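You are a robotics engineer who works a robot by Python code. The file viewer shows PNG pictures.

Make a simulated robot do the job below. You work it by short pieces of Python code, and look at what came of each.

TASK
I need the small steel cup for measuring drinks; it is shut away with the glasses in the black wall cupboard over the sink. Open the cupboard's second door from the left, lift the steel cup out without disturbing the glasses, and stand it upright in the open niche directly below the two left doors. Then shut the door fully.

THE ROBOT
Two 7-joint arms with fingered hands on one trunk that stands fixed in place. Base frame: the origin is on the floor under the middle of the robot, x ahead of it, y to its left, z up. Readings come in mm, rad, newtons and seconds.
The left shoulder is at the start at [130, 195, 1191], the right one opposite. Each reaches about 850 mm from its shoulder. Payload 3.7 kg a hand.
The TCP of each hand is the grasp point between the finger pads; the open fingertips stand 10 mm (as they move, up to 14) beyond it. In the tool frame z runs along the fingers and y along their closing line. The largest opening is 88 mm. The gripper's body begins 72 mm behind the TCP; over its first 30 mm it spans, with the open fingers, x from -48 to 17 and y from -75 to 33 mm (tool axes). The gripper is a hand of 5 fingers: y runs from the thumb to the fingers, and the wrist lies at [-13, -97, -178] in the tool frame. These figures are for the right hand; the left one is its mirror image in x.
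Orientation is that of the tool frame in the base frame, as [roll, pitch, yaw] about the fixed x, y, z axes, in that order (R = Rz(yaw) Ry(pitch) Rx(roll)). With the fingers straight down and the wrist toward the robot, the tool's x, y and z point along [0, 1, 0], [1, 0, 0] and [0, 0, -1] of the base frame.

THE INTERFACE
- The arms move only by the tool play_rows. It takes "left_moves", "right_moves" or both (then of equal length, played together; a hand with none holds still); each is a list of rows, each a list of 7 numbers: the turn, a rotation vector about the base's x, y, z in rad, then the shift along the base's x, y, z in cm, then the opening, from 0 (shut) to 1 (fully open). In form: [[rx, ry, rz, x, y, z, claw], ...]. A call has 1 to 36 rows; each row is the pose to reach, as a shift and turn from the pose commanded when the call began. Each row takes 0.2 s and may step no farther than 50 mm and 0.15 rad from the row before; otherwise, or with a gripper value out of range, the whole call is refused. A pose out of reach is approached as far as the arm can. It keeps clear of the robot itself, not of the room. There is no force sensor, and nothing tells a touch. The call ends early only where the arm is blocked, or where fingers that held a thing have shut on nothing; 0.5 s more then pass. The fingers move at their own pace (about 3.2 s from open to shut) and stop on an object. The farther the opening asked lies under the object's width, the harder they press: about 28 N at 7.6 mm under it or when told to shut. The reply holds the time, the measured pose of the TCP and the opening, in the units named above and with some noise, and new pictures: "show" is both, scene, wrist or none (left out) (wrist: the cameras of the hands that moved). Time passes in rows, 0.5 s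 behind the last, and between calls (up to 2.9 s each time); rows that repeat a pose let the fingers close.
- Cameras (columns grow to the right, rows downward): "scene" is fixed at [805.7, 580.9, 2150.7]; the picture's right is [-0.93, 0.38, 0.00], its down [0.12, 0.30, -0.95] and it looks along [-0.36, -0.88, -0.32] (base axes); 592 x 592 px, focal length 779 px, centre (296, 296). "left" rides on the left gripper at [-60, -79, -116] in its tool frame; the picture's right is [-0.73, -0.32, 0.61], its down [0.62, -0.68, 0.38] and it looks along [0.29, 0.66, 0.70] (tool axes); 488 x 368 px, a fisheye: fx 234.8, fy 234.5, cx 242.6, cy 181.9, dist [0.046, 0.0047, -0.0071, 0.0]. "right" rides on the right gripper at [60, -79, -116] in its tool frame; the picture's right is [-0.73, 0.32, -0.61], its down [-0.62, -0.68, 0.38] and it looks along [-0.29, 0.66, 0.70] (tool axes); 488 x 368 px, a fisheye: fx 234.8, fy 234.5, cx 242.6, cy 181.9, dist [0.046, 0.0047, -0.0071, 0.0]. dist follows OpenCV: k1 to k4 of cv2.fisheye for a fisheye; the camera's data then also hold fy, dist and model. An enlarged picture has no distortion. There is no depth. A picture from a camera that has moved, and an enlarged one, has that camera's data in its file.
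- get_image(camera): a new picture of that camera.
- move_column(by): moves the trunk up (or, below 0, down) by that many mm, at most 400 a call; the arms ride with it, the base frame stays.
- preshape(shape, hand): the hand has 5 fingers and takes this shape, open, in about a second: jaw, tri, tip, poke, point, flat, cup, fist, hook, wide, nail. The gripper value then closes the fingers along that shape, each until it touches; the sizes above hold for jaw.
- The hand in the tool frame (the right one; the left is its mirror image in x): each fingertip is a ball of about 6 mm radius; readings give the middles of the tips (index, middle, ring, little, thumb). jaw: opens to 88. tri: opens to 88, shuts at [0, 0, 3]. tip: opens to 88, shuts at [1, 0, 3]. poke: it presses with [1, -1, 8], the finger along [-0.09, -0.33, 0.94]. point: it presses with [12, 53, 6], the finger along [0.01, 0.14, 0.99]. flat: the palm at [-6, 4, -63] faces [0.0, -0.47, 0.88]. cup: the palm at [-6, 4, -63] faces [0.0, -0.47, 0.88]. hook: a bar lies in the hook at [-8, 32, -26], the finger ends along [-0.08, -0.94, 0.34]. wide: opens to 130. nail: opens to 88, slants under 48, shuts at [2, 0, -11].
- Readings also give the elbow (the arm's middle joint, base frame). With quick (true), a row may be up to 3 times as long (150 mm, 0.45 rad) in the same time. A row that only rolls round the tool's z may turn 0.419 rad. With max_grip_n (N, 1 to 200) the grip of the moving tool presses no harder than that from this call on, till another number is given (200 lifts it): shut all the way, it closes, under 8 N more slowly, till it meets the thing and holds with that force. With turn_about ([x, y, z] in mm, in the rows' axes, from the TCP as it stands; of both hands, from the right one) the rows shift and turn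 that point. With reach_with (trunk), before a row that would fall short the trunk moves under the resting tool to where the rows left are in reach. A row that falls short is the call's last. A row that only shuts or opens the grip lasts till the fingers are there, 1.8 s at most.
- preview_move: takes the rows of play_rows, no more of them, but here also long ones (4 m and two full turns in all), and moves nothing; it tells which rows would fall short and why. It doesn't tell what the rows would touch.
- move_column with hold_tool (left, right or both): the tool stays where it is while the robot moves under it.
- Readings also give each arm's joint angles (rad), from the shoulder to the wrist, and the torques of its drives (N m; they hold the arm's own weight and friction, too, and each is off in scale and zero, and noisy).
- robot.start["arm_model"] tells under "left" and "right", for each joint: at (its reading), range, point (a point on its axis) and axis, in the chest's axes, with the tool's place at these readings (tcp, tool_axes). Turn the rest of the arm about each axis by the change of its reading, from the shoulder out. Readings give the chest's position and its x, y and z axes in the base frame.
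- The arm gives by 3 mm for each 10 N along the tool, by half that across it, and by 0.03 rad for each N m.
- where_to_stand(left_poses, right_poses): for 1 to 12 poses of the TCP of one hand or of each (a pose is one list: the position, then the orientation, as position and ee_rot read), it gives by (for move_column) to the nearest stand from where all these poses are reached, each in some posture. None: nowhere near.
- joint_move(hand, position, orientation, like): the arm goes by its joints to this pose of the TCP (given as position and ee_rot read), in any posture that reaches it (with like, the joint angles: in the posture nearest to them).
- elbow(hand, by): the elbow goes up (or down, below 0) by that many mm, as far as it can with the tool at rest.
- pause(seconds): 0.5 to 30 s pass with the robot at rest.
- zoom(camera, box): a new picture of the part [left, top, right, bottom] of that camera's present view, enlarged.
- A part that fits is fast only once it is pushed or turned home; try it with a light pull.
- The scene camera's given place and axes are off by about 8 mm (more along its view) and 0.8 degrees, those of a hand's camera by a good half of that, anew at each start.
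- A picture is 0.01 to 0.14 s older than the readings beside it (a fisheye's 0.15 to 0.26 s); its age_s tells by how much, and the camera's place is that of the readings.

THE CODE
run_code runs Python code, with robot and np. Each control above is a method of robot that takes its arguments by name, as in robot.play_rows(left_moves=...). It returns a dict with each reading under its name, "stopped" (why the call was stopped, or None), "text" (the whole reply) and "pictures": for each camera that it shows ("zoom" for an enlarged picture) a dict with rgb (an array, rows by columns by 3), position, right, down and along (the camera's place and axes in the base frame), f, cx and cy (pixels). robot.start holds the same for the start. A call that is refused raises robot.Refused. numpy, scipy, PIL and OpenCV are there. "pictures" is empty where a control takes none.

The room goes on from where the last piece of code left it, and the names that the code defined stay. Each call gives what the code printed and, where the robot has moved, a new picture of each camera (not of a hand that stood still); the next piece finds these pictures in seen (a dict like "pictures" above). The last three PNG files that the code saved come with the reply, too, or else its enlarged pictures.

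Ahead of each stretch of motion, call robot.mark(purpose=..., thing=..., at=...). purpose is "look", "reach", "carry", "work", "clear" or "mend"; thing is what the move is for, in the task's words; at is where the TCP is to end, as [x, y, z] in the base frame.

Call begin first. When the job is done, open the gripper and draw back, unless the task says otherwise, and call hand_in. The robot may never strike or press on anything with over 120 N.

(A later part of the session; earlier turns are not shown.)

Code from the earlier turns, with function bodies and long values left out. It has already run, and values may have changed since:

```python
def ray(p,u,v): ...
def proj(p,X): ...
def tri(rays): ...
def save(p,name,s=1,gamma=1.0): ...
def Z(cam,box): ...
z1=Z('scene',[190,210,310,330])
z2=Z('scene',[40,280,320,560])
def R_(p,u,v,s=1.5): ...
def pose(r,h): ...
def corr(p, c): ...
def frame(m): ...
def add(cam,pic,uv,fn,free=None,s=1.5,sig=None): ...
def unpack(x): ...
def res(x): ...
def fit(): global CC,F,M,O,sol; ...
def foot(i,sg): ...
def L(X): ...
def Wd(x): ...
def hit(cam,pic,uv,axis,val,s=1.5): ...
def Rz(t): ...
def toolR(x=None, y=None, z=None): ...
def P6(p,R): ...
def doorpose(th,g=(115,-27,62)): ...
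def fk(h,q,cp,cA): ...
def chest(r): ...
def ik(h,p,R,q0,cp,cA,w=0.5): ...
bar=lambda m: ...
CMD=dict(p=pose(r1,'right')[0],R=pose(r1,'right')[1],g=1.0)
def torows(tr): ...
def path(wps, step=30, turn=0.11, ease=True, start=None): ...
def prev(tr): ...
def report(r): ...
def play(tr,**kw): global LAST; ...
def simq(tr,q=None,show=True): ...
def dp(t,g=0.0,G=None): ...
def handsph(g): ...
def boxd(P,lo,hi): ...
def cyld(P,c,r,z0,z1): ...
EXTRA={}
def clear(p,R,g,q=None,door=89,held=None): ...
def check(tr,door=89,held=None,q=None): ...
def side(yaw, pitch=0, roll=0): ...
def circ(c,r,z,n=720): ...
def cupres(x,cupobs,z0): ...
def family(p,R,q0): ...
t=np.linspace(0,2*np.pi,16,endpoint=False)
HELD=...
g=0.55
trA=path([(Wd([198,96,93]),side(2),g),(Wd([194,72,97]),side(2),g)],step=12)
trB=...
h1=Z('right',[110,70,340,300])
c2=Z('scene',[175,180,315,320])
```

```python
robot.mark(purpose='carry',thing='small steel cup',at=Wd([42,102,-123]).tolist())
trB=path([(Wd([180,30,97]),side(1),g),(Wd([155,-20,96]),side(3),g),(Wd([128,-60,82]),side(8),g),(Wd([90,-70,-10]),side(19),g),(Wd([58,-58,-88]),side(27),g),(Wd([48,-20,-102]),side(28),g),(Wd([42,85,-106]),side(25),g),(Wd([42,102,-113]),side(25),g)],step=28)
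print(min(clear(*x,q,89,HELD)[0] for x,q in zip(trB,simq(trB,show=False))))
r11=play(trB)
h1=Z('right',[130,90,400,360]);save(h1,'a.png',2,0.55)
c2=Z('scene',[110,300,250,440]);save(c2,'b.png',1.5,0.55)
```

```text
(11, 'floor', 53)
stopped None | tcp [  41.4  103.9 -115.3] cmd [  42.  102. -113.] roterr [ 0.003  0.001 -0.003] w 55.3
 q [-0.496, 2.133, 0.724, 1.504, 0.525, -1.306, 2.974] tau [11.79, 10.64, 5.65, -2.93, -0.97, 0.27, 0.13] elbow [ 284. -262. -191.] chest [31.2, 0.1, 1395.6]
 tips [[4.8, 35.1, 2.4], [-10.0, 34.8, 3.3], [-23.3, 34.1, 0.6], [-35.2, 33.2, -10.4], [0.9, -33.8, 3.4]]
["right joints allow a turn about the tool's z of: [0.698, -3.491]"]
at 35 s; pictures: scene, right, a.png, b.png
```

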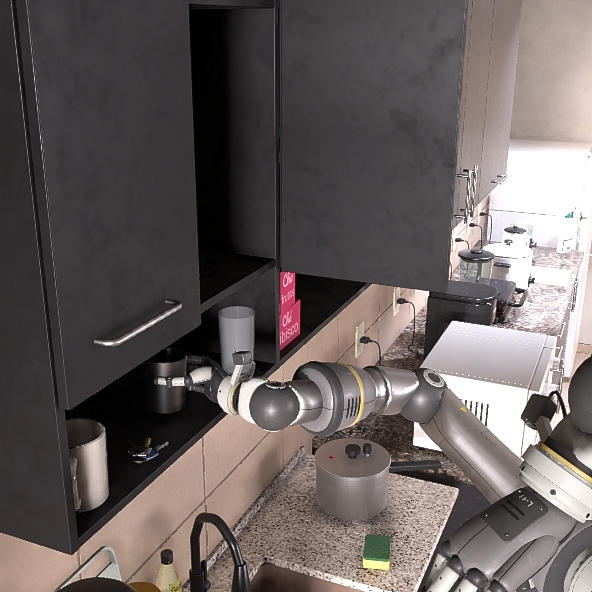

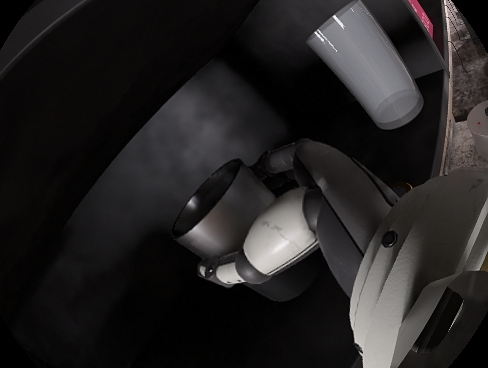

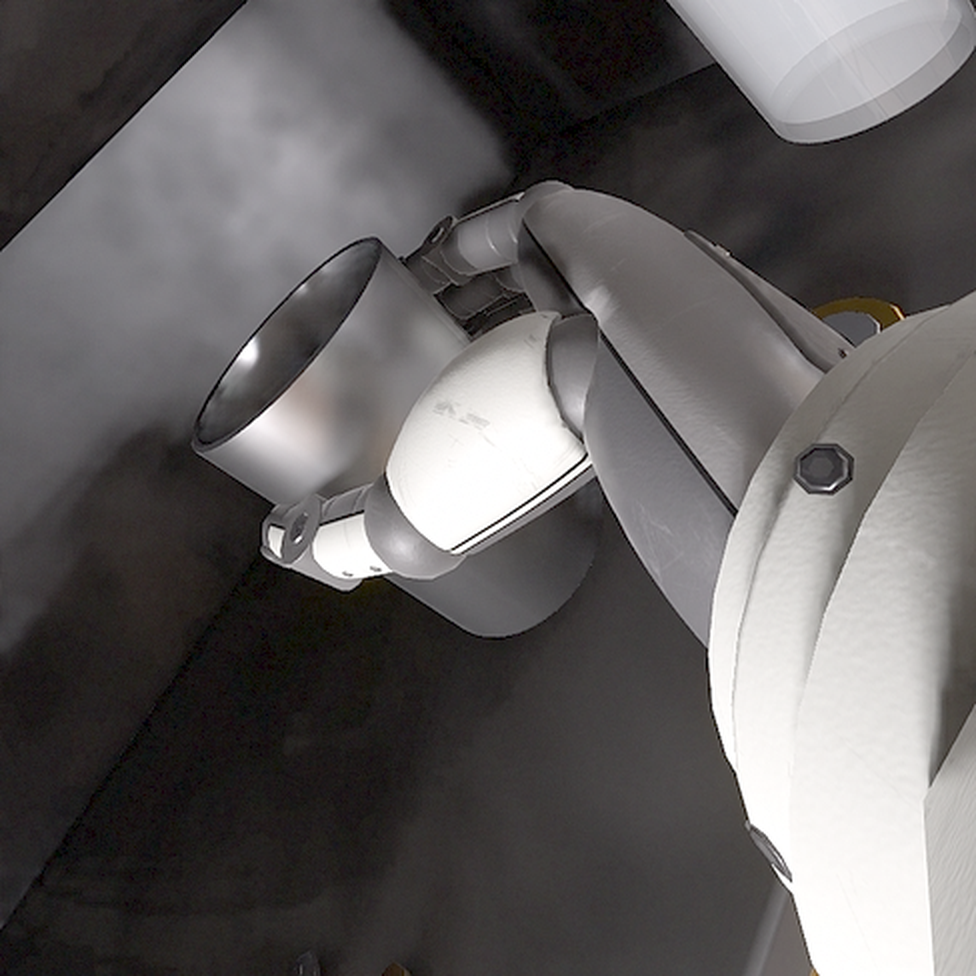

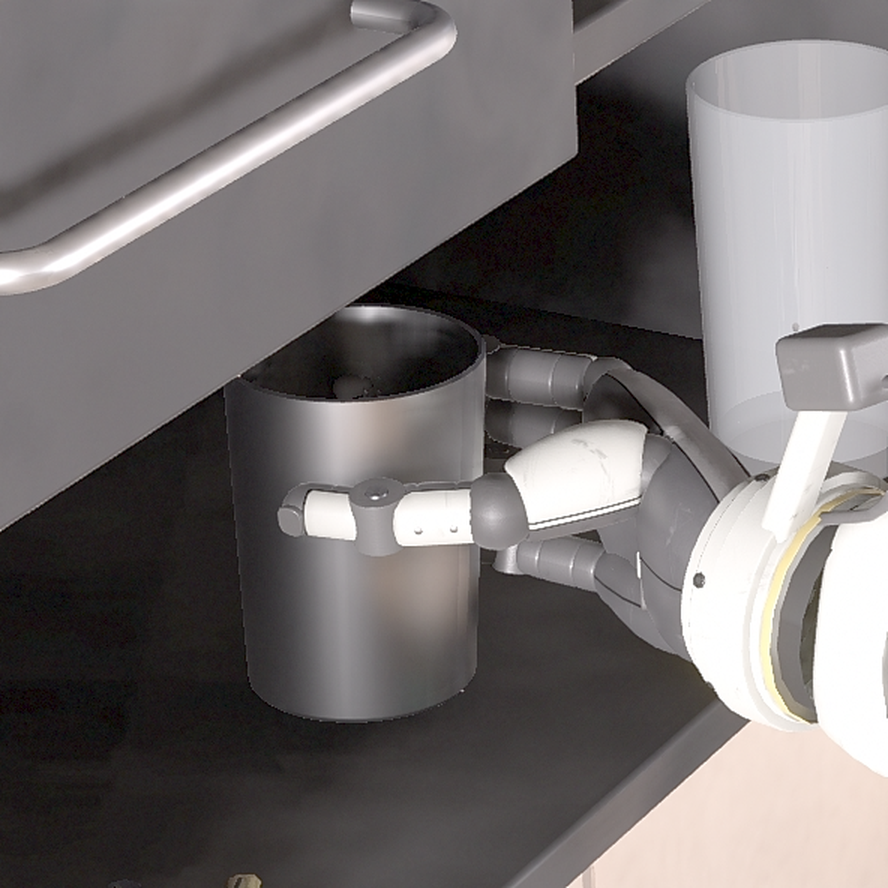

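```python
r12=play([(Wd([42,102,z]),side(25),g) for z in (-117,-120,-122,-123)])
c3=Z('scene',[110,300,250,440]);save(c3,'a.png',1.5,0.55)
robot.mark(purpose='clear',thing='small steel cup',at=Wd([100,-35,-110]).tolist())
r13=play([(CMD['p'],CMD['R'],1.0)])
c4=Z('scene',[110,300,250,440]);save(c4,'b.png',1.5,0.55)
```

```text
stopped None | tcp [  42.   103.7 -123.7] cmd [  42.  102. -123.] roterr [ 0.003  0.001 -0.003] w 54.8
 q [-0.548, 2.1, 0.792, 1.524, 0.483, -1.33, 2.962] tau [11.21, 9.19, 4.97, -1.68, -0.66, 0.09, 0.09] elbow [ 287. -251. -204.] chest [31.1, 0.2, 1395.7]
 tips [[4.8, 35.1, 2.4], [-10.0, 34.8, 3.3], [-23.3, 34.1, 0.6], [-35.2, 33.2, -10.4], [0.9, -33.8, 3.4]]
["right joints allow a turn about the tool's z of: [0.698, -3.84]"]
stopped None | tcp [  42.4  104.9 -125.1] cmd [  42.  102. -123.] roterr [ 0.004  0.004 -0.004] w 87.7
 q [-0.548, 2.1, 0.792, 1.524, 0.483, -1.33, 2.964] tau [12.13, 10.04, 5.57, -2.17, -0.88, 0.25, 0.06] elbow [ 287. -256. -205.] chest [31.1, 0.1, 1395.7]
 tips [[6.0, 49.4, 2.0], [-10.4, 49.5, 3.6], [-22.8, 50.9, 0.0], [-35.6, 48.6, -16.4], [0.4, -49.4, 0.7]]
["right joints allow a turn about the tool's z of: [0.698, -3.84]"]
at 38 s; pictures: scene, right, a.png, b.png
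```

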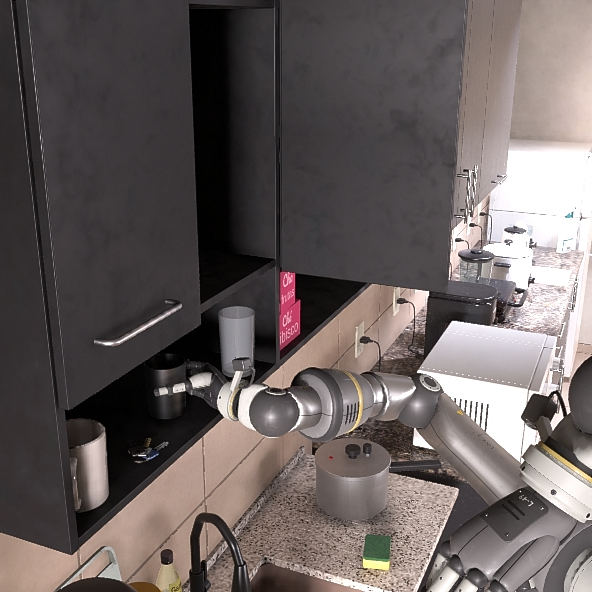

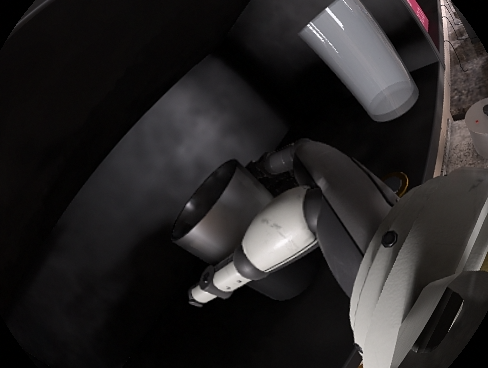

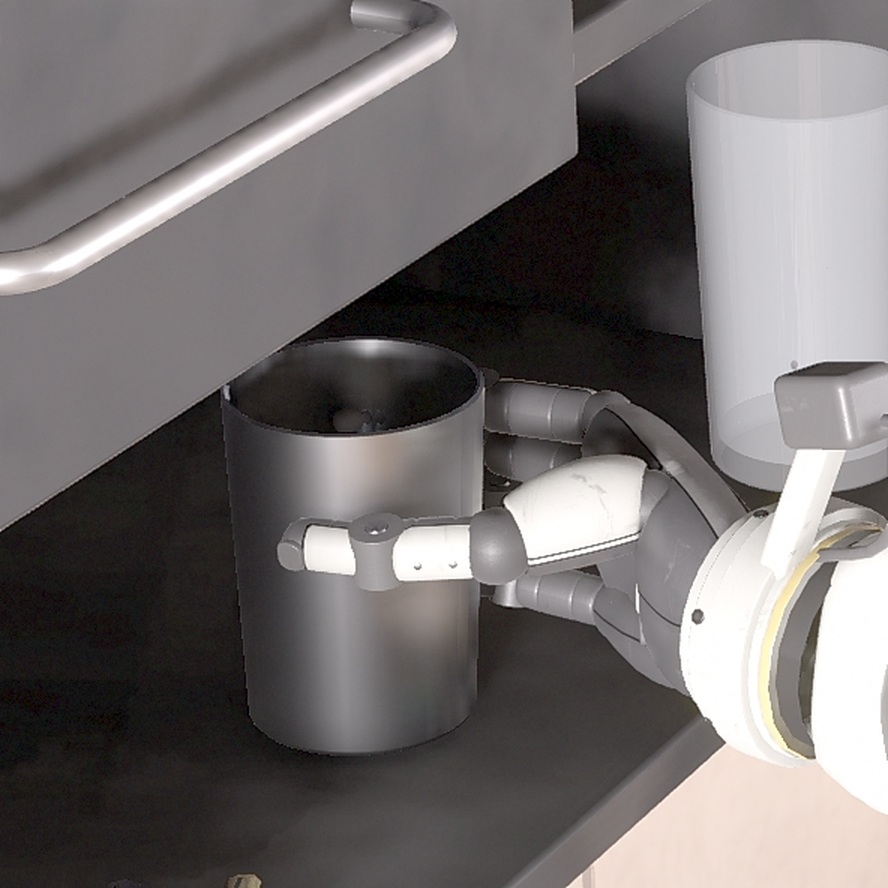

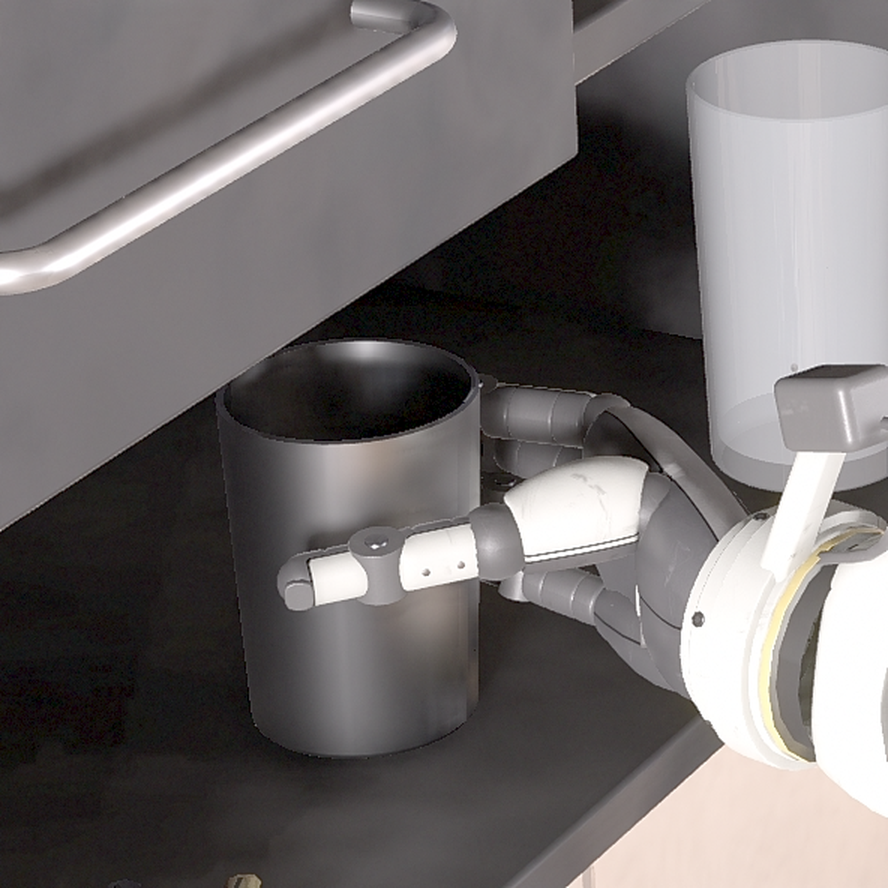

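```python
EXTRA['cup']=((43,101),33.5,-187,-97)
w1=Z('scene',[260,100,560,400]);save(w1,'a.png',1.5,0.6)
trC=path([(Wd([66,50,-117]),side(25),1),(Wd([98,-20,-108]),side(28,0,4),0.95),(Wd([190,-140,-92]),side(42,0,36),0.65),(Wd([303,-198,-80]),side(58,0,64),0.45),(Wd([358,-200,-30]),side(73,0,81),0.4),(Wd([354,-195,50]),side(84,0,90),0.4),(Wd([346,-194.5,63.5]),side(85,0,90),0.4)],step=32,turn=0.125)
check(trC);prev(trC)
```

```text
0 [  47.   92. -122.] 1.0 [-0.51  2.08  0.79  1.57  0.48 -1.36  2.95] [(9, 'cup', 7), (14, 'coin', 25), (14, 'floor', 26)]
1 [  56.   71. -119.] 1.0 [-0.46  2.03  0.79  1.67  0.48 -1.42  2.92] [(17, 'coin', 24), (17, 'cup', 7), (19, 'floor', 25)]
2 [  69.   43. -116.] 1.0 [-0.38  1.96  0.79  1.78  0.47 -1.49  2.87] [(22, 'coin', 24), (23, 'floor', 24), (38, 'cup', 7)]
3 [  82.   14. -112.] 0.98 [-0.3   1.89  0.8   1.9   0.45 -1.54  2.79] [(31, 'coin', 21), (33, 'floor', 22), (62, 'cup', 7)]
4 [  95.  -14. -109.] 0.96 [-0.23  1.82  0.81  2.01  0.44 -1.59  2.7 ] [(43, 'floor', 21), (48, 'coin', 21), (72, 'nglass', 15)]
5 [ 110.  -41. -105.] 0.92 [-0.16  1.7   0.84  2.12  0.39 -1.58  2.54] [(62, 'floor', 21), (73, 'coin', 21), (78, 'nglass', 15)]
6 [ 127.  -68. -102.] 0.86 [-0.1   1.57  0.9   2.22  0.35 -1.54  2.33] [(85, 'floor', 21), (90, 'nglass', 15), (98, 'shelf', 0)]
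7 [146. -93. -99.] 0.79 [-0.06  1.45  0.98  2.3   0.37 -1.49  2.1 ] [(99, 'door', 3), (107, 'nglass', 14), (108, 'floor', 21)]
8 [ 165. -117.  -96.] 0.72 [-0.03  1.34  1.09  2.35  0.45 -1.41  1.88] [(82, 'door', 3), (124, 'nglass', 14), (126, 'wall', 22)]
9 [ 186. -137.  -93.] 0.66 [-0.    1.25  1.2   2.37  0.58 -1.33  1.65] [(66, 'door', 3), (125, 'handle', 3), (136, 'wall', 22)]
10 [ 208. -154.  -90.] 0.61 [ 0.02  1.17  1.31  2.36  0.73 -1.24  1.42] [(54, 'door', 3), (114, 'handle', 3), (144, 'wall', 21)]
11 [ 234. -170.  -88.] 0.56 [ 0.05  1.11  1.42  2.32  0.94 -1.18  1.19] [(45, 'door', 2), (105, 'handle', 2), (155, 'wall', 21)]
12 [ 260. -185.  -86.] 0.51 [ 0.09  1.08  1.51  2.24  1.15 -1.15  0.94] [(42, 'door', 2), (100, 'handle', 2), (168, 'door3', 15)]
13 [ 286. -195.  -83.] 0.47 [ 0.13  1.08  1.57  2.14  1.36 -1.16  0.71] [(43, 'door', 1), (96, 'handle', 2), (175, 'door3', 14)]
14 [ 307. -198.  -79.] 0.45 [ 0.17  1.1   1.59  2.02  1.53 -1.18  0.5 ] [(46, 'door', 1), (92, 'handle', 2), (175, 'door3', 22)]
15 [ 330. -199.  -68.] 0.42 [ 0.22  1.15  1.6   1.87  1.69 -1.21  0.31] [(50, 'door', 0), (87, 'handle', 1), (168, 'h3', 22)]
16 [ 349. -200.  -51.] 0.41 [ 0.26  1.23  1.58  1.7   1.84 -1.25  0.15] [(54, 'door', 0), (77, 'handle', 1), (156, 'h3', 22)]
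17 [ 358. -200.  -31.] 0.4 [ 0.29  1.31  1.54  1.54  1.98 -1.28  0.01] [(57, 'door', 0), (64, 'handle', 1), (143, 'h3', 22)]
18 [ 358. -199.   -3.] 0.4 [ 0.29  1.4   1.48  1.4   2.11 -1.26 -0.1 ] [(42, 'handle', 0), (56, 'door', 0), (131, 'h3', 22)]
19 [ 356. -196.   31.] 0.4 [ 0.26  1.52  1.43  1.22  2.28 -1.25 -0.23] [(23, 'handle', 0), (54, 'door', 0), (124, 'h3', 21)]
20 [ 353. -195.   54.] 0.4 [ 0.22  1.61  1.4   1.09  2.4  -1.26 -0.32] [(22, 'handle', 0), (51, 'door', 0), (121, 'h3', 26)]
21 [ 346. -194.   64.] 0.4 [ 0.2   1.64  1.39  1.07  2.43 -1.25 -0.33] [(20, 'handle', 28), (44, 'door', 7), (120, 'h3', 26)]
every row is in reach
right fingertips at the last pose, as now bent (base frame): [[167.0, -552.0, 1858.0], [178.0, -564.0, 1859.0], [184.0, -576.0, 1860.0], [180.0, -596.0, 1857.0], [170.0, -557.0, 1759.0]]
at 38 s; pictures: scene, a.png
```

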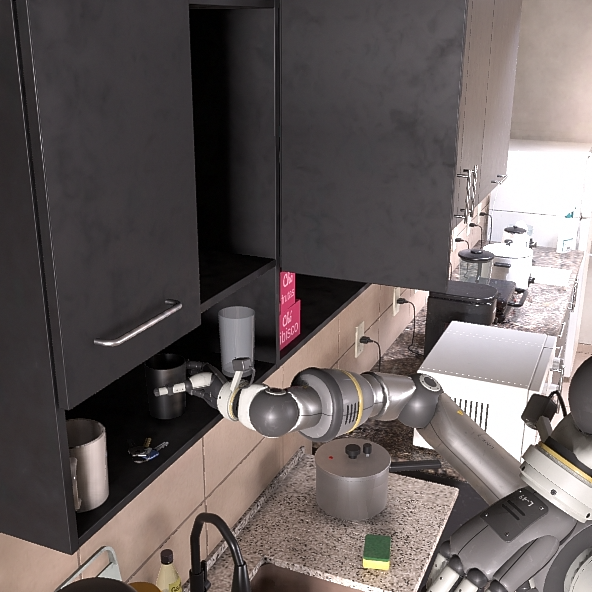

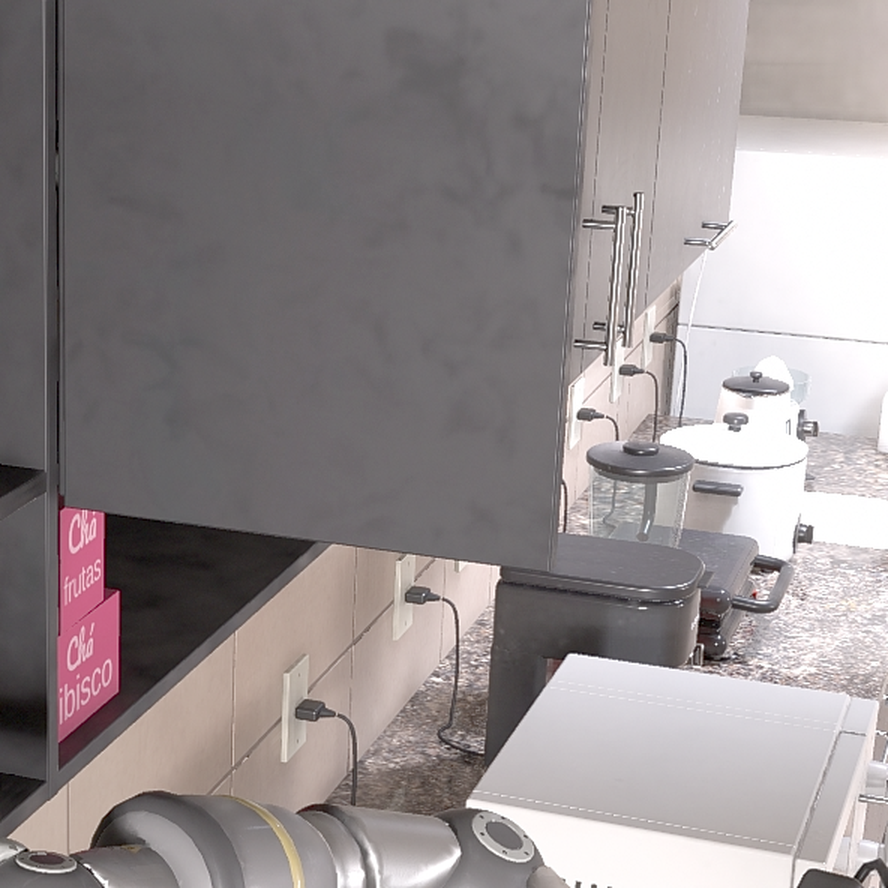

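```python
r14=play(path([(Wd([66,50,-117]),side(25),1),(Wd([100,-25,-108]),side(28,0,4),0.95)],step=32))
if r14['stopped'] is None:
    robot.mark(purpose='reach',thing="handle of the cupboard's second door from the left",at=Wd([316,-194.5,64]).tolist())
    r15=play(path([(Wd([190,-140,-92]),side(42,0,36),0.65),(Wd([303,-198,-80]),side(58,0,64),0.45),(Wd([358,-200,-30]),side(73,0,81),0.4),(Wd([354,-195,50]),side(84,0,90),0.4),(Wd([346,-194.5,63.5]),side(85,0,90),0.4)],step=34,turn=0.125))
w2=Z('right',[130,110,330,310]);save(w2,'b.png',2,0.6)
c4=Z('scene',[50,290,290,530]);save(c4,'a.png',1.5,0.55)
```

```text
stopped None | tcp [ 100.7  -23.6 -110.5] cmd [ 100.  -25. -108.] roterr [ 0.004  0.006 -0.001] w 78.9
 q [-0.185, 1.789, 0.796, 2.042, 0.438, -1.604, 2.683] tau [6.68, 12.02, 4.97, -2.31, -0.8, 0.44, 0.1] elbow [ 371. -279. -263.] chest [31.1, 0.1, 1395.7]
 tips [[5.3, 47.3, 2.7], [-10.5, 48.1, 2.8], [-22.6, 48.0, 1.3], [-36.0, 46.6, -16.1], [0.2, -49.1, 2.0]]
["right joints allow a turn about the tool's z of: [0.524, -1.92]"]
stopped None | tcp [ 346.8 -191.2   62. ] cmd [ 346.  -194.5   63.5] roterr [ 0.     0.002 -0.002] w 35.1
 q [0.284, 1.639, 1.292, 1.066, 2.452, -1.243, -0.344] tau [0.59, 16.09, -0.5, 3.86, -0.02, 0.73, 0.15] elbow [ 412. -304. -301.] chest [31.1, 0.1, 1395.5]
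 tips [[4.4, 22.6, 2.4], [-9.5, 24.0, 3.2], [-22.7, 24.0, 0.0], [-35.9, 26.2, -10.3], [-1.1, -23.6, 3.8]]
["right joints allow a turn about the tool's z of: [2.269, -0.698]"]
at 44 s; pictures: scene, right, b.png, a.png
```

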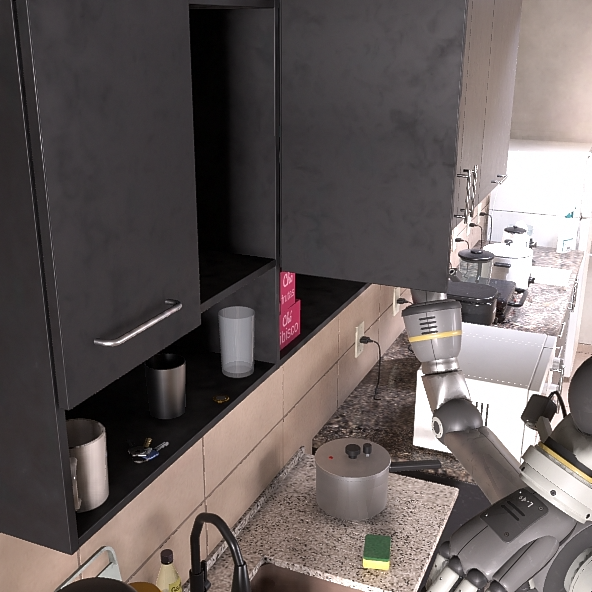

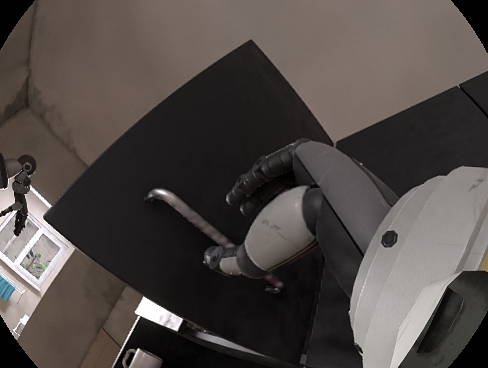

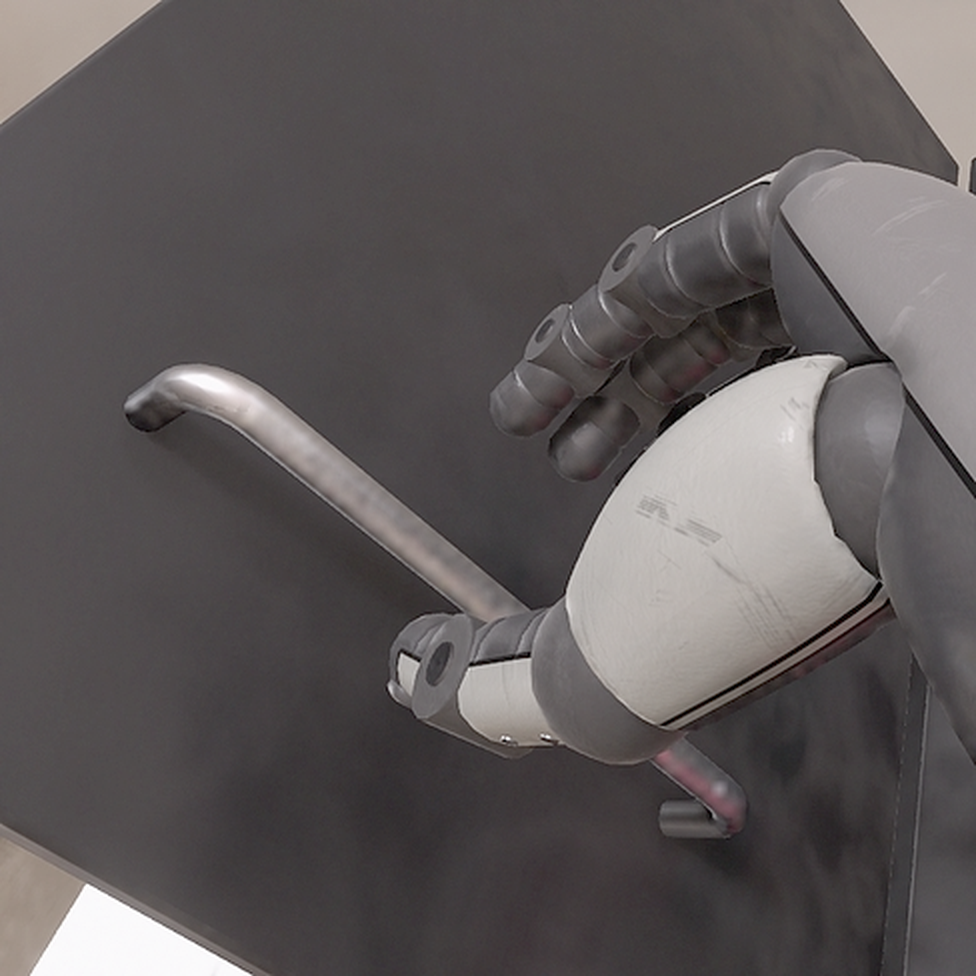

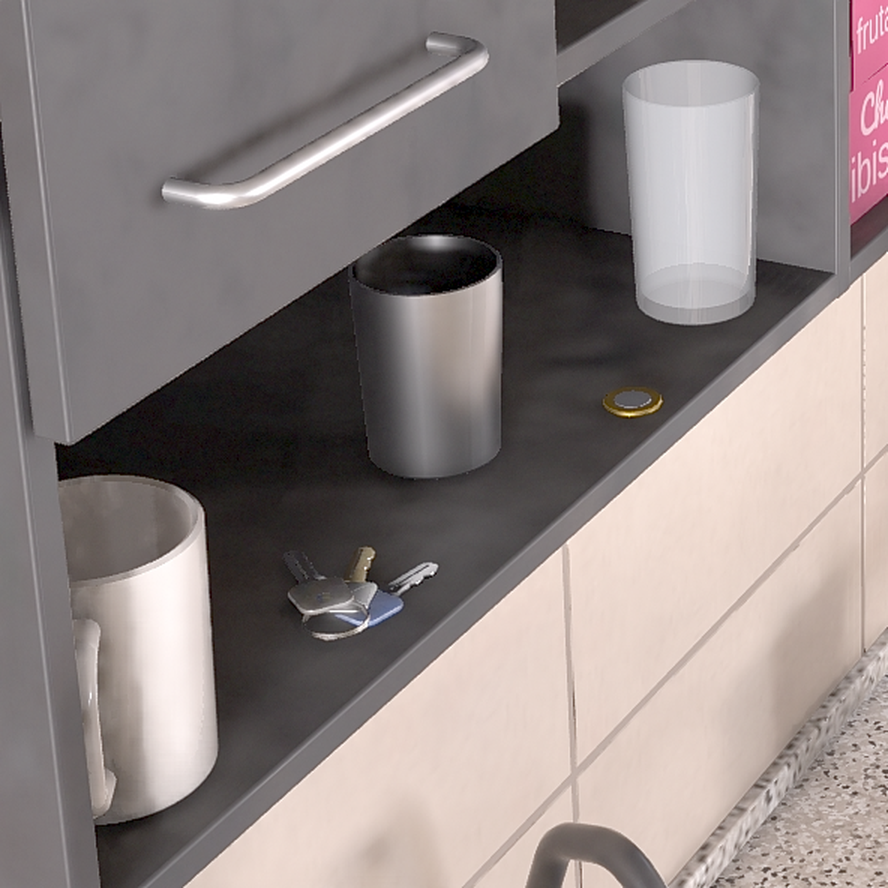

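```python
print('bar',hit('r',w2,(300,452),2,M['hz'],2),hit('r',w2,(690,768),2,M['hz'],2))
hinge=np.array([296,-2,0.]);G0=np.array([102,-19,64.])
arc=[dp(t) for t in (88,84.5,79.5,73.5,67,60.5,54,47.5,41,34.5,28,22,16.5,11.5,7.5,4.5,2.3,0.8,0,-0.6)]
tin=path([dp(90,0.33)],step=15)
prev(tin+arc)
r=play(tin+[dp(90,0.0)],max_grip_n=20)
if r['stopped'] is None:
    robot.mark(purpose='work',thing="the cupboard's second door from the left",at=dp(0)[0].tolist())
    r16=play(arc)
w1=Z('scene',[190,210,310,330]);save(w1,'a.png',1.5,0.7)
w2=Z('right',[10,130,130,250]);save(w2,'b.png',2,0.6)
```

```text
bar [ 317.366 -218.266   62.682] [ 319.054 -109.112   62.682]
every row is in reach
right fingertips at the last pose, as now bent (base frame): [[473.0, -510.0, 1832.0], [462.0, -519.0, 1833.0], [450.0, -526.0, 1833.0], [434.0, -526.0, 1835.0], [469.0, -513.0, 1785.0]]
stopped None | tcp [ 313.7 -195.1   62. ] cmd [ 313. -196.   64.] roterr [0.    0.003 0.005] w 0.0
 q [0.258, 1.599, 1.26, 1.197, 2.475, -1.138, -0.325] tau [0.43, 15.04, -1.02, 2.85, -0.12, -0.23, 0.13] elbow [ 407. -299. -311.] chest [32.1, -0.3, 1394.9]
 tips [[5.0, 6.0, 4.5], [-9.0, 5.1, 2.7], [-22.9, 8.2, -0.2], [-36.4, 4.0, -9.4], [-0.3, -6.2, 3.9]]
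["right joints allow a turn about the tool's z of: [2.269, -0.873]"]
stopped None | tcp [ 99.4 -14.5  61.5] cmd [101.8 -17.   64. ] roterr [ 0.004 -0.006  0.001] w 0.0
 q [-0.309, 1.974, 1.009, 1.688, 0.026, -1.127, 1.182] tau [8.74, 10.24, 4.79, -2.62, -0.62, 0.05, 0.32] elbow [ 341. -277. -210.] chest [32.6, -0.1, 1394.5]
 tips [[5.1, 3.5, 3.9], [-9.1, 3.6, 2.1], [-23.1, 7.2, 0.4], [-35.9, 4.5, -9.7], [-0.2, -3.0, 1.9]]
["right joints allow a turn about the tool's z of: [2.443, -3.665]"]
at 51 s; pictures: scene, right, a.png, b.png
```

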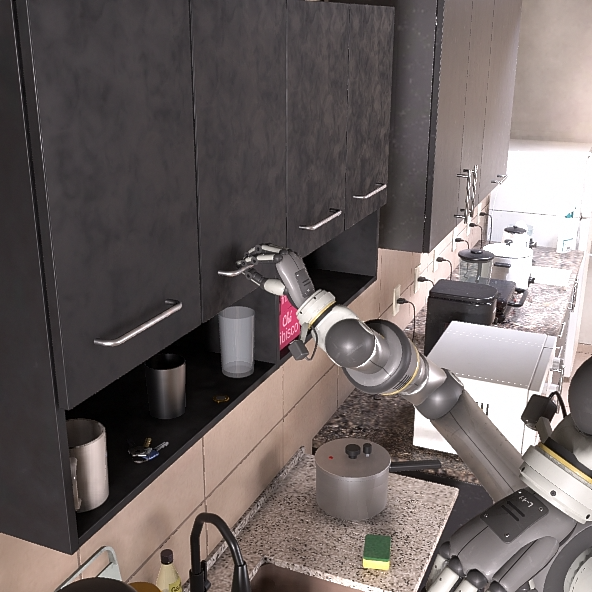

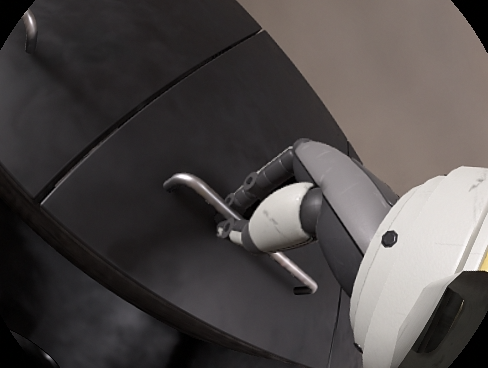

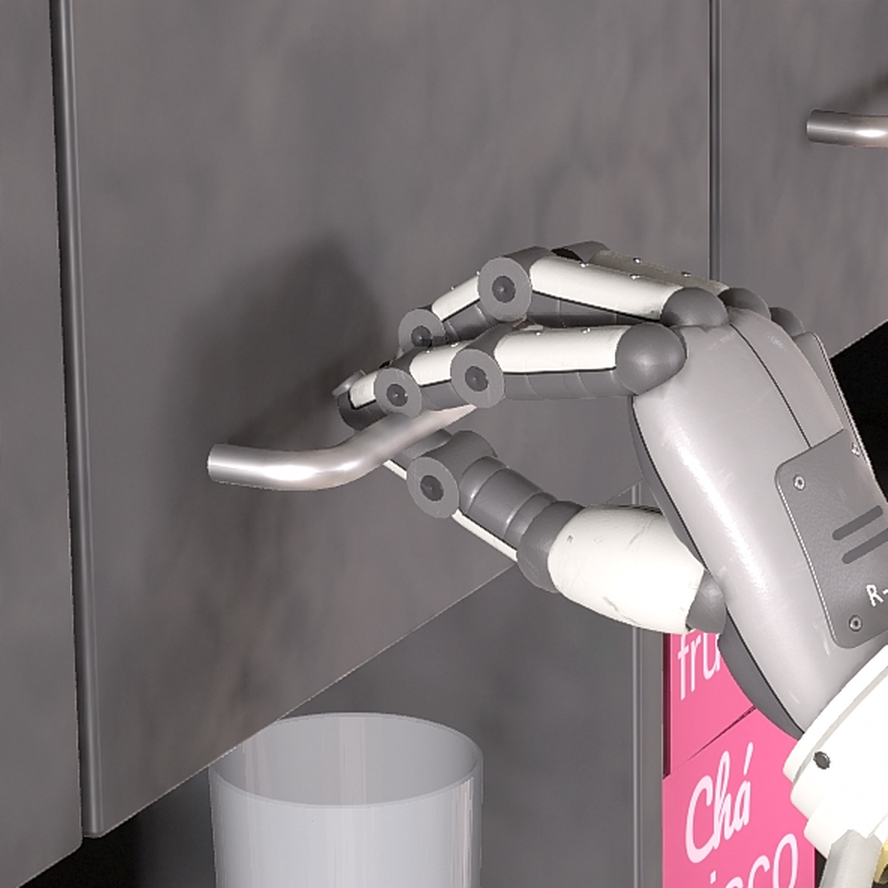

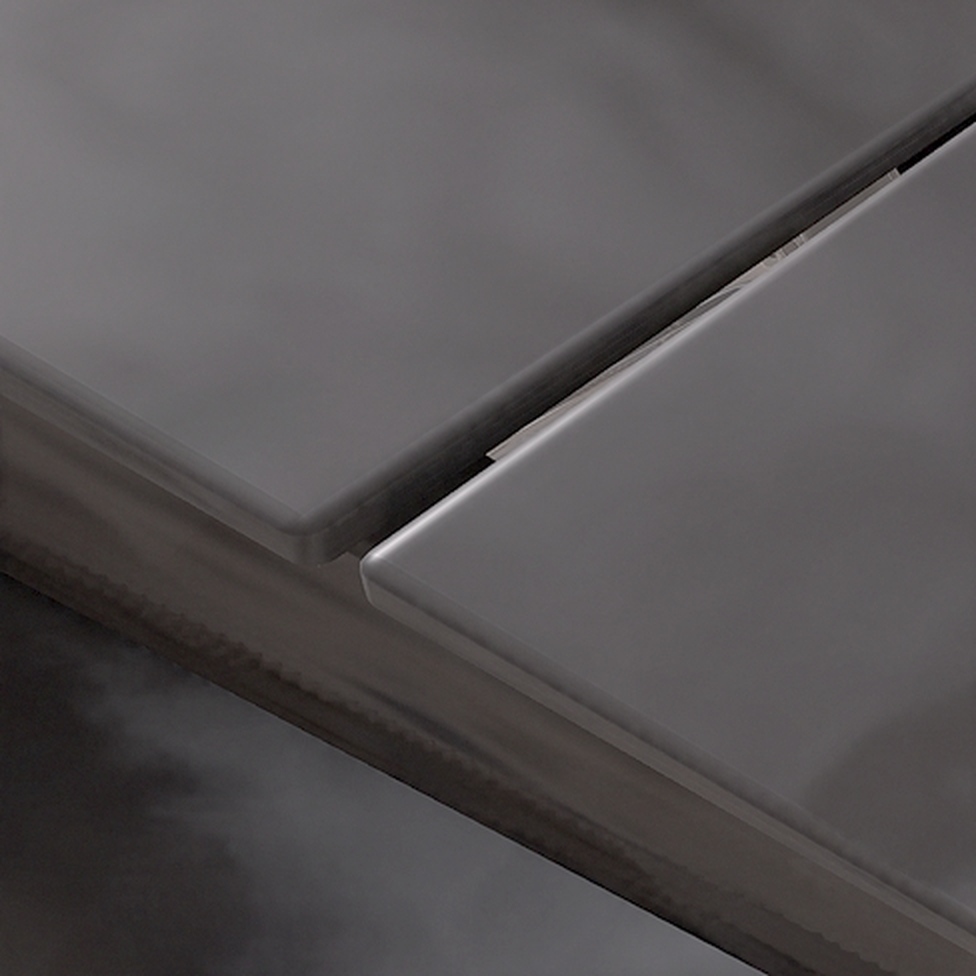

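```python
r17=play([dp(-1.1),dp(-1.4)])
w1=Z('scene',[190,210,310,330]);save(w1,'a.png',1.5,0.7)
robot.mark(purpose='clear',thing="handle of the cupboard's second door from the left",at=Wd([120,-150,30]).tolist())
r18=play([dp(-1.4,0.4)])
w3=Z('scene',[190,210,310,330]);save(w3,'b.png',1.5,0.7)
save(np.concatenate([z['rgb'][500:580,30:100] for z in (z1,w1,w3)],1),'c.png',5,0.6)
```

```text
stopped None | tcp [ 99.6 -13.4  62.4] cmd [101.6 -14.3  64. ] roterr [-0.001 -0.005 -0.001] w 0.0
 q [-0.314, 1.984, 1.005, 1.679, 0.026, -1.14, 1.182] tau [9.51, 10.24, 5.33, -4.09, -1.08, 0.02, 0.32] elbow [ 334. -279. -207.] chest [32.0, 0.1, 1394.5]
 tips [[5.1, 3.5, 3.9], [-10.0, 3.0, 2.7], [-23.2, 4.8, 0.2], [-35.9, 4.5, -9.7], [-0.2, -3.0, 1.9]]
["right joints allow a turn about the tool's z of: [2.443, -3.142]"]
stopped None | tcp [101.3 -11.8  63.5] cmd [101.6 -14.3  64. ] roterr [-0.002  0.002 -0.   ] w 35.4
 q [-0.316, 1.984, 1.007, 1.676, 0.026, -1.138, 1.189] tau [8.6, 10.7, 4.6, -1.76, -0.61, 0.31, 0.09] elbow [ 334. -280. -212.] chest [32.1, -0.7, 1394.5]
 tips [[5.1, 23.9, 2.3], [-9.8, 22.8, 3.0], [-23.5, 24.0, 0.0], [-35.0, 25.8, -10.0], [-0.5, -24.1, 2.0]]
["right joints allow a turn about the tool's z of: [2.443, -3.142]"]
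at 54 s; pictures: scene, right, a.png, b.png, c.png
```

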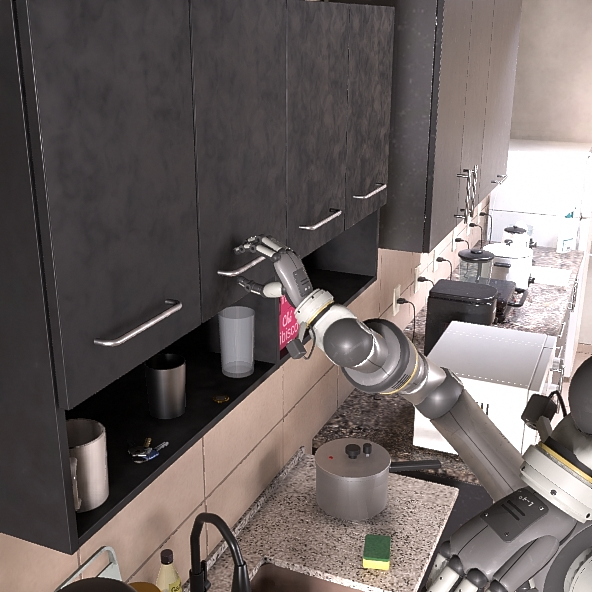

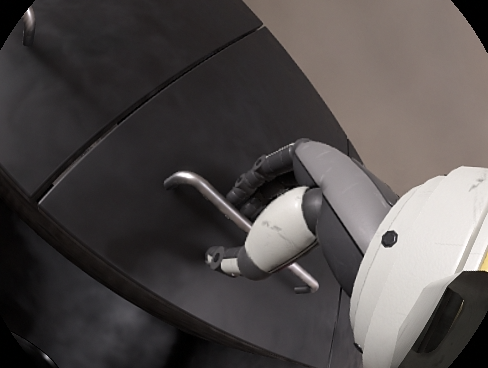

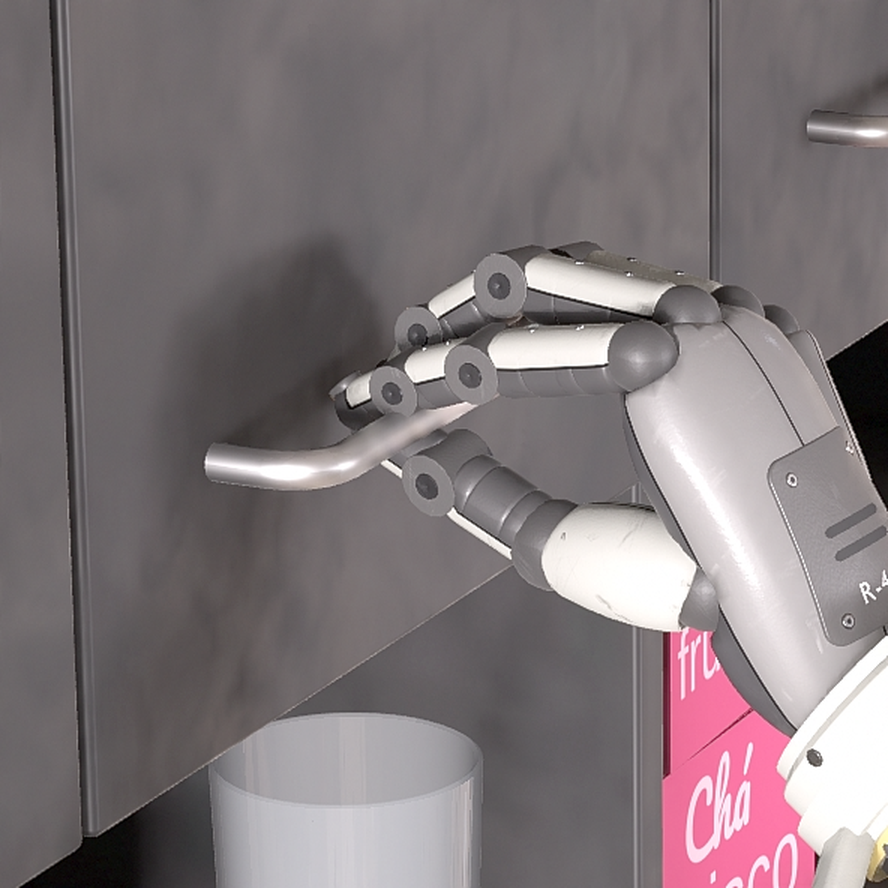

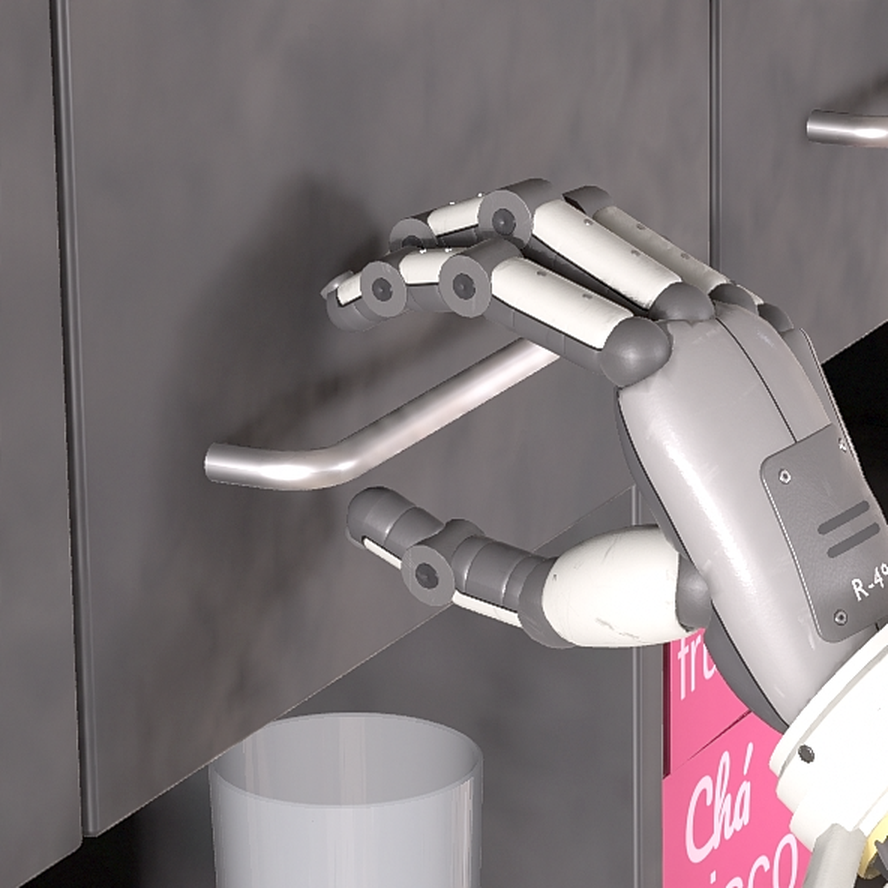

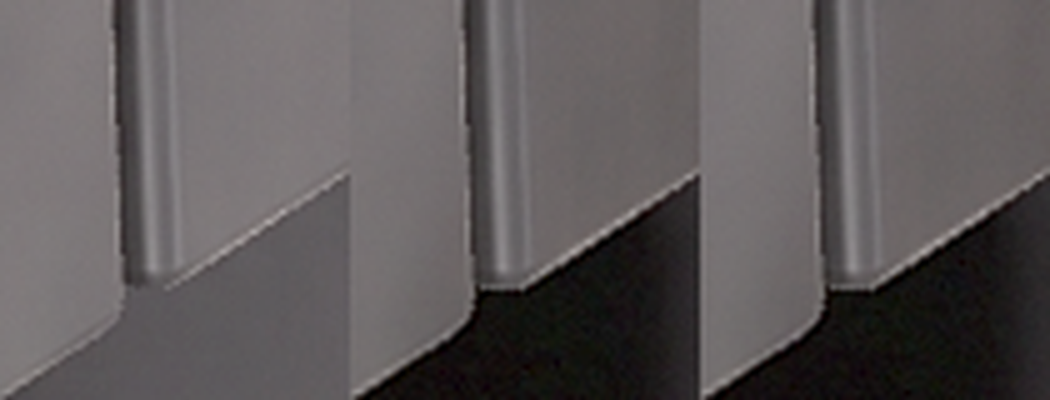

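```python
robot.mark(purpose='clear',thing="handle of the cupboard's second door from the left",at=Wd([125,-165,35]).tolist())
tr=path([(Wd([100,-70,63]),side(-4,0,90),0.62),(Wd([125,-165,35]),side(8,0,90),1.0)],step=30)
prev(tr)
r19=play(tr)
w3=Z('scene',[190,210,310,330])
save(np.concatenate([z['rgb'][500:580,30:100] for z in (z1,w3)],1),'c.png',5,0.6)
e2=Z('scene',[40,280,320,560]);save(np.concatenate([z2['rgb'],e2['rgb']],1),'a.png',1.2,0.6)
```

```text
every row is in reach
right fingertips at the last pose, as now bent (base frame): [[351.0, -420.0, 1804.0], [343.0, -432.0, 1803.0], [333.0, -442.0, 1804.0], [317.0, -445.0, 1806.0], [348.0, -424.0, 1756.0]]
stopped None | tcp [ 125.8 -163.3   33.3] cmd [ 125. -165.   35.] roterr [0.006 0.002 0.002] w 84.3
 q [-0.033, 1.745, 1.105, 2.189, 0.323, -1.29, 0.97] tau [4.14, 11.26, 2.54, -3.39, -0.6, 0.43, 0.1] elbow [ 388. -292. -269.] chest [32.1, -0.7, 1394.5]
 tips [[4.9, 47.4, 3.0], [-9.4, 49.2, 3.8], [-23.1, 47.5, 0.4], [-35.6, 47.1, -16.4], [-0.4, -49.1, 2.0]]
["right joints allow a turn about the tool's z of: [1.047, -4.014]"]
at 56 s; pictures: scene, right, c.png, a.png
```

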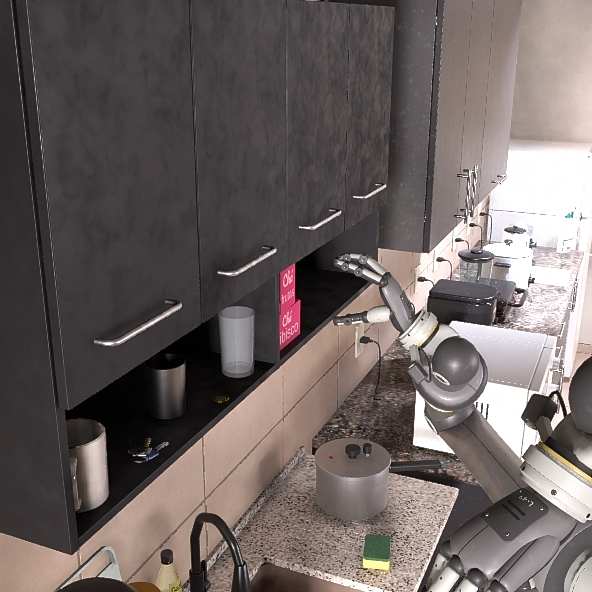

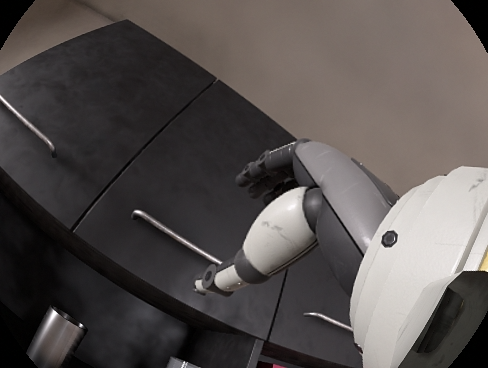

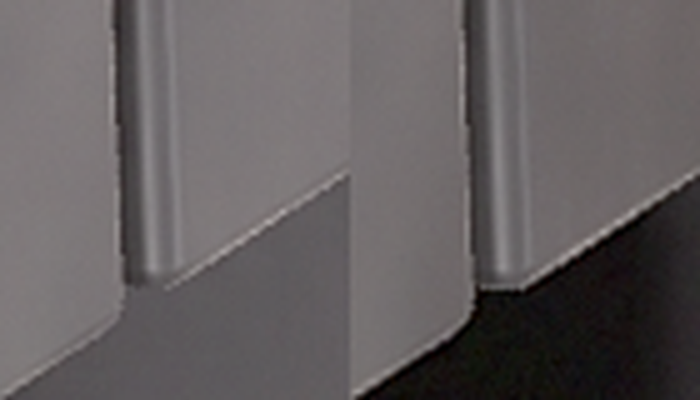

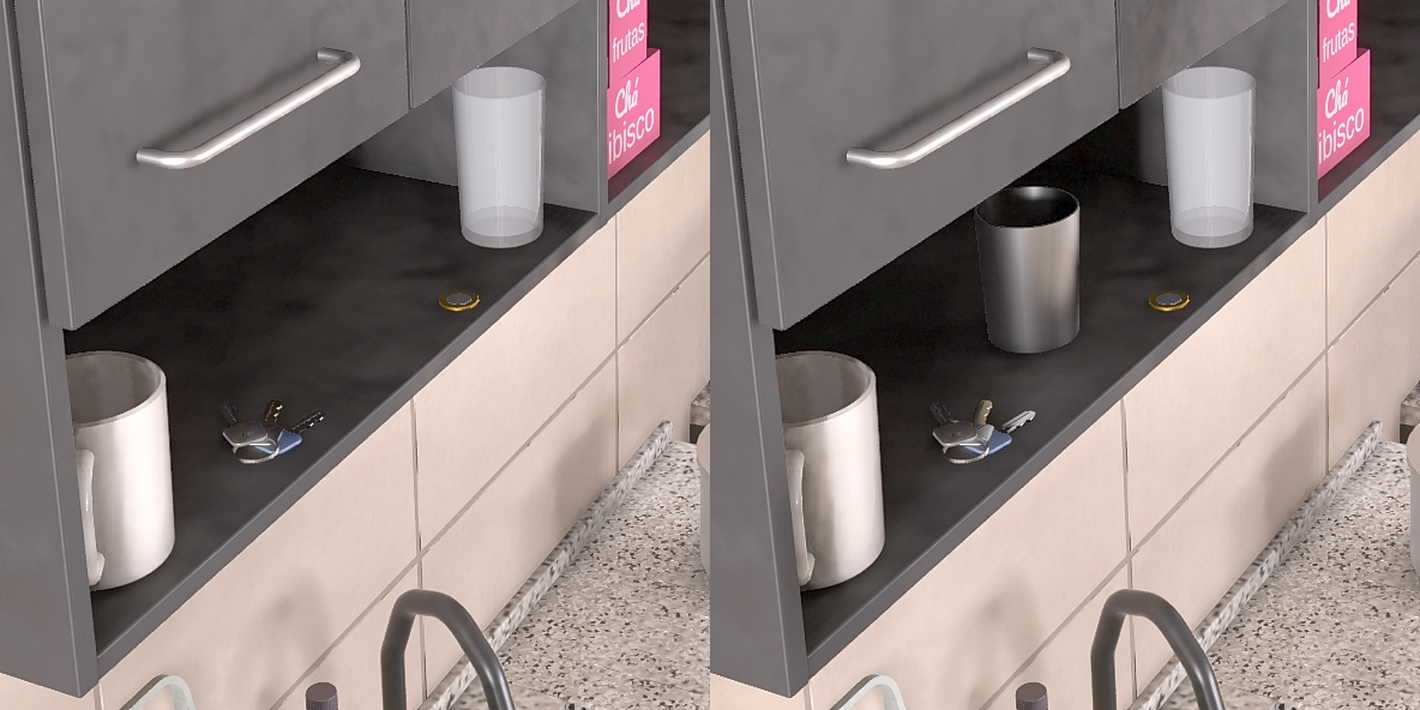

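Request:
hand_in()

```text
Handed in.
```

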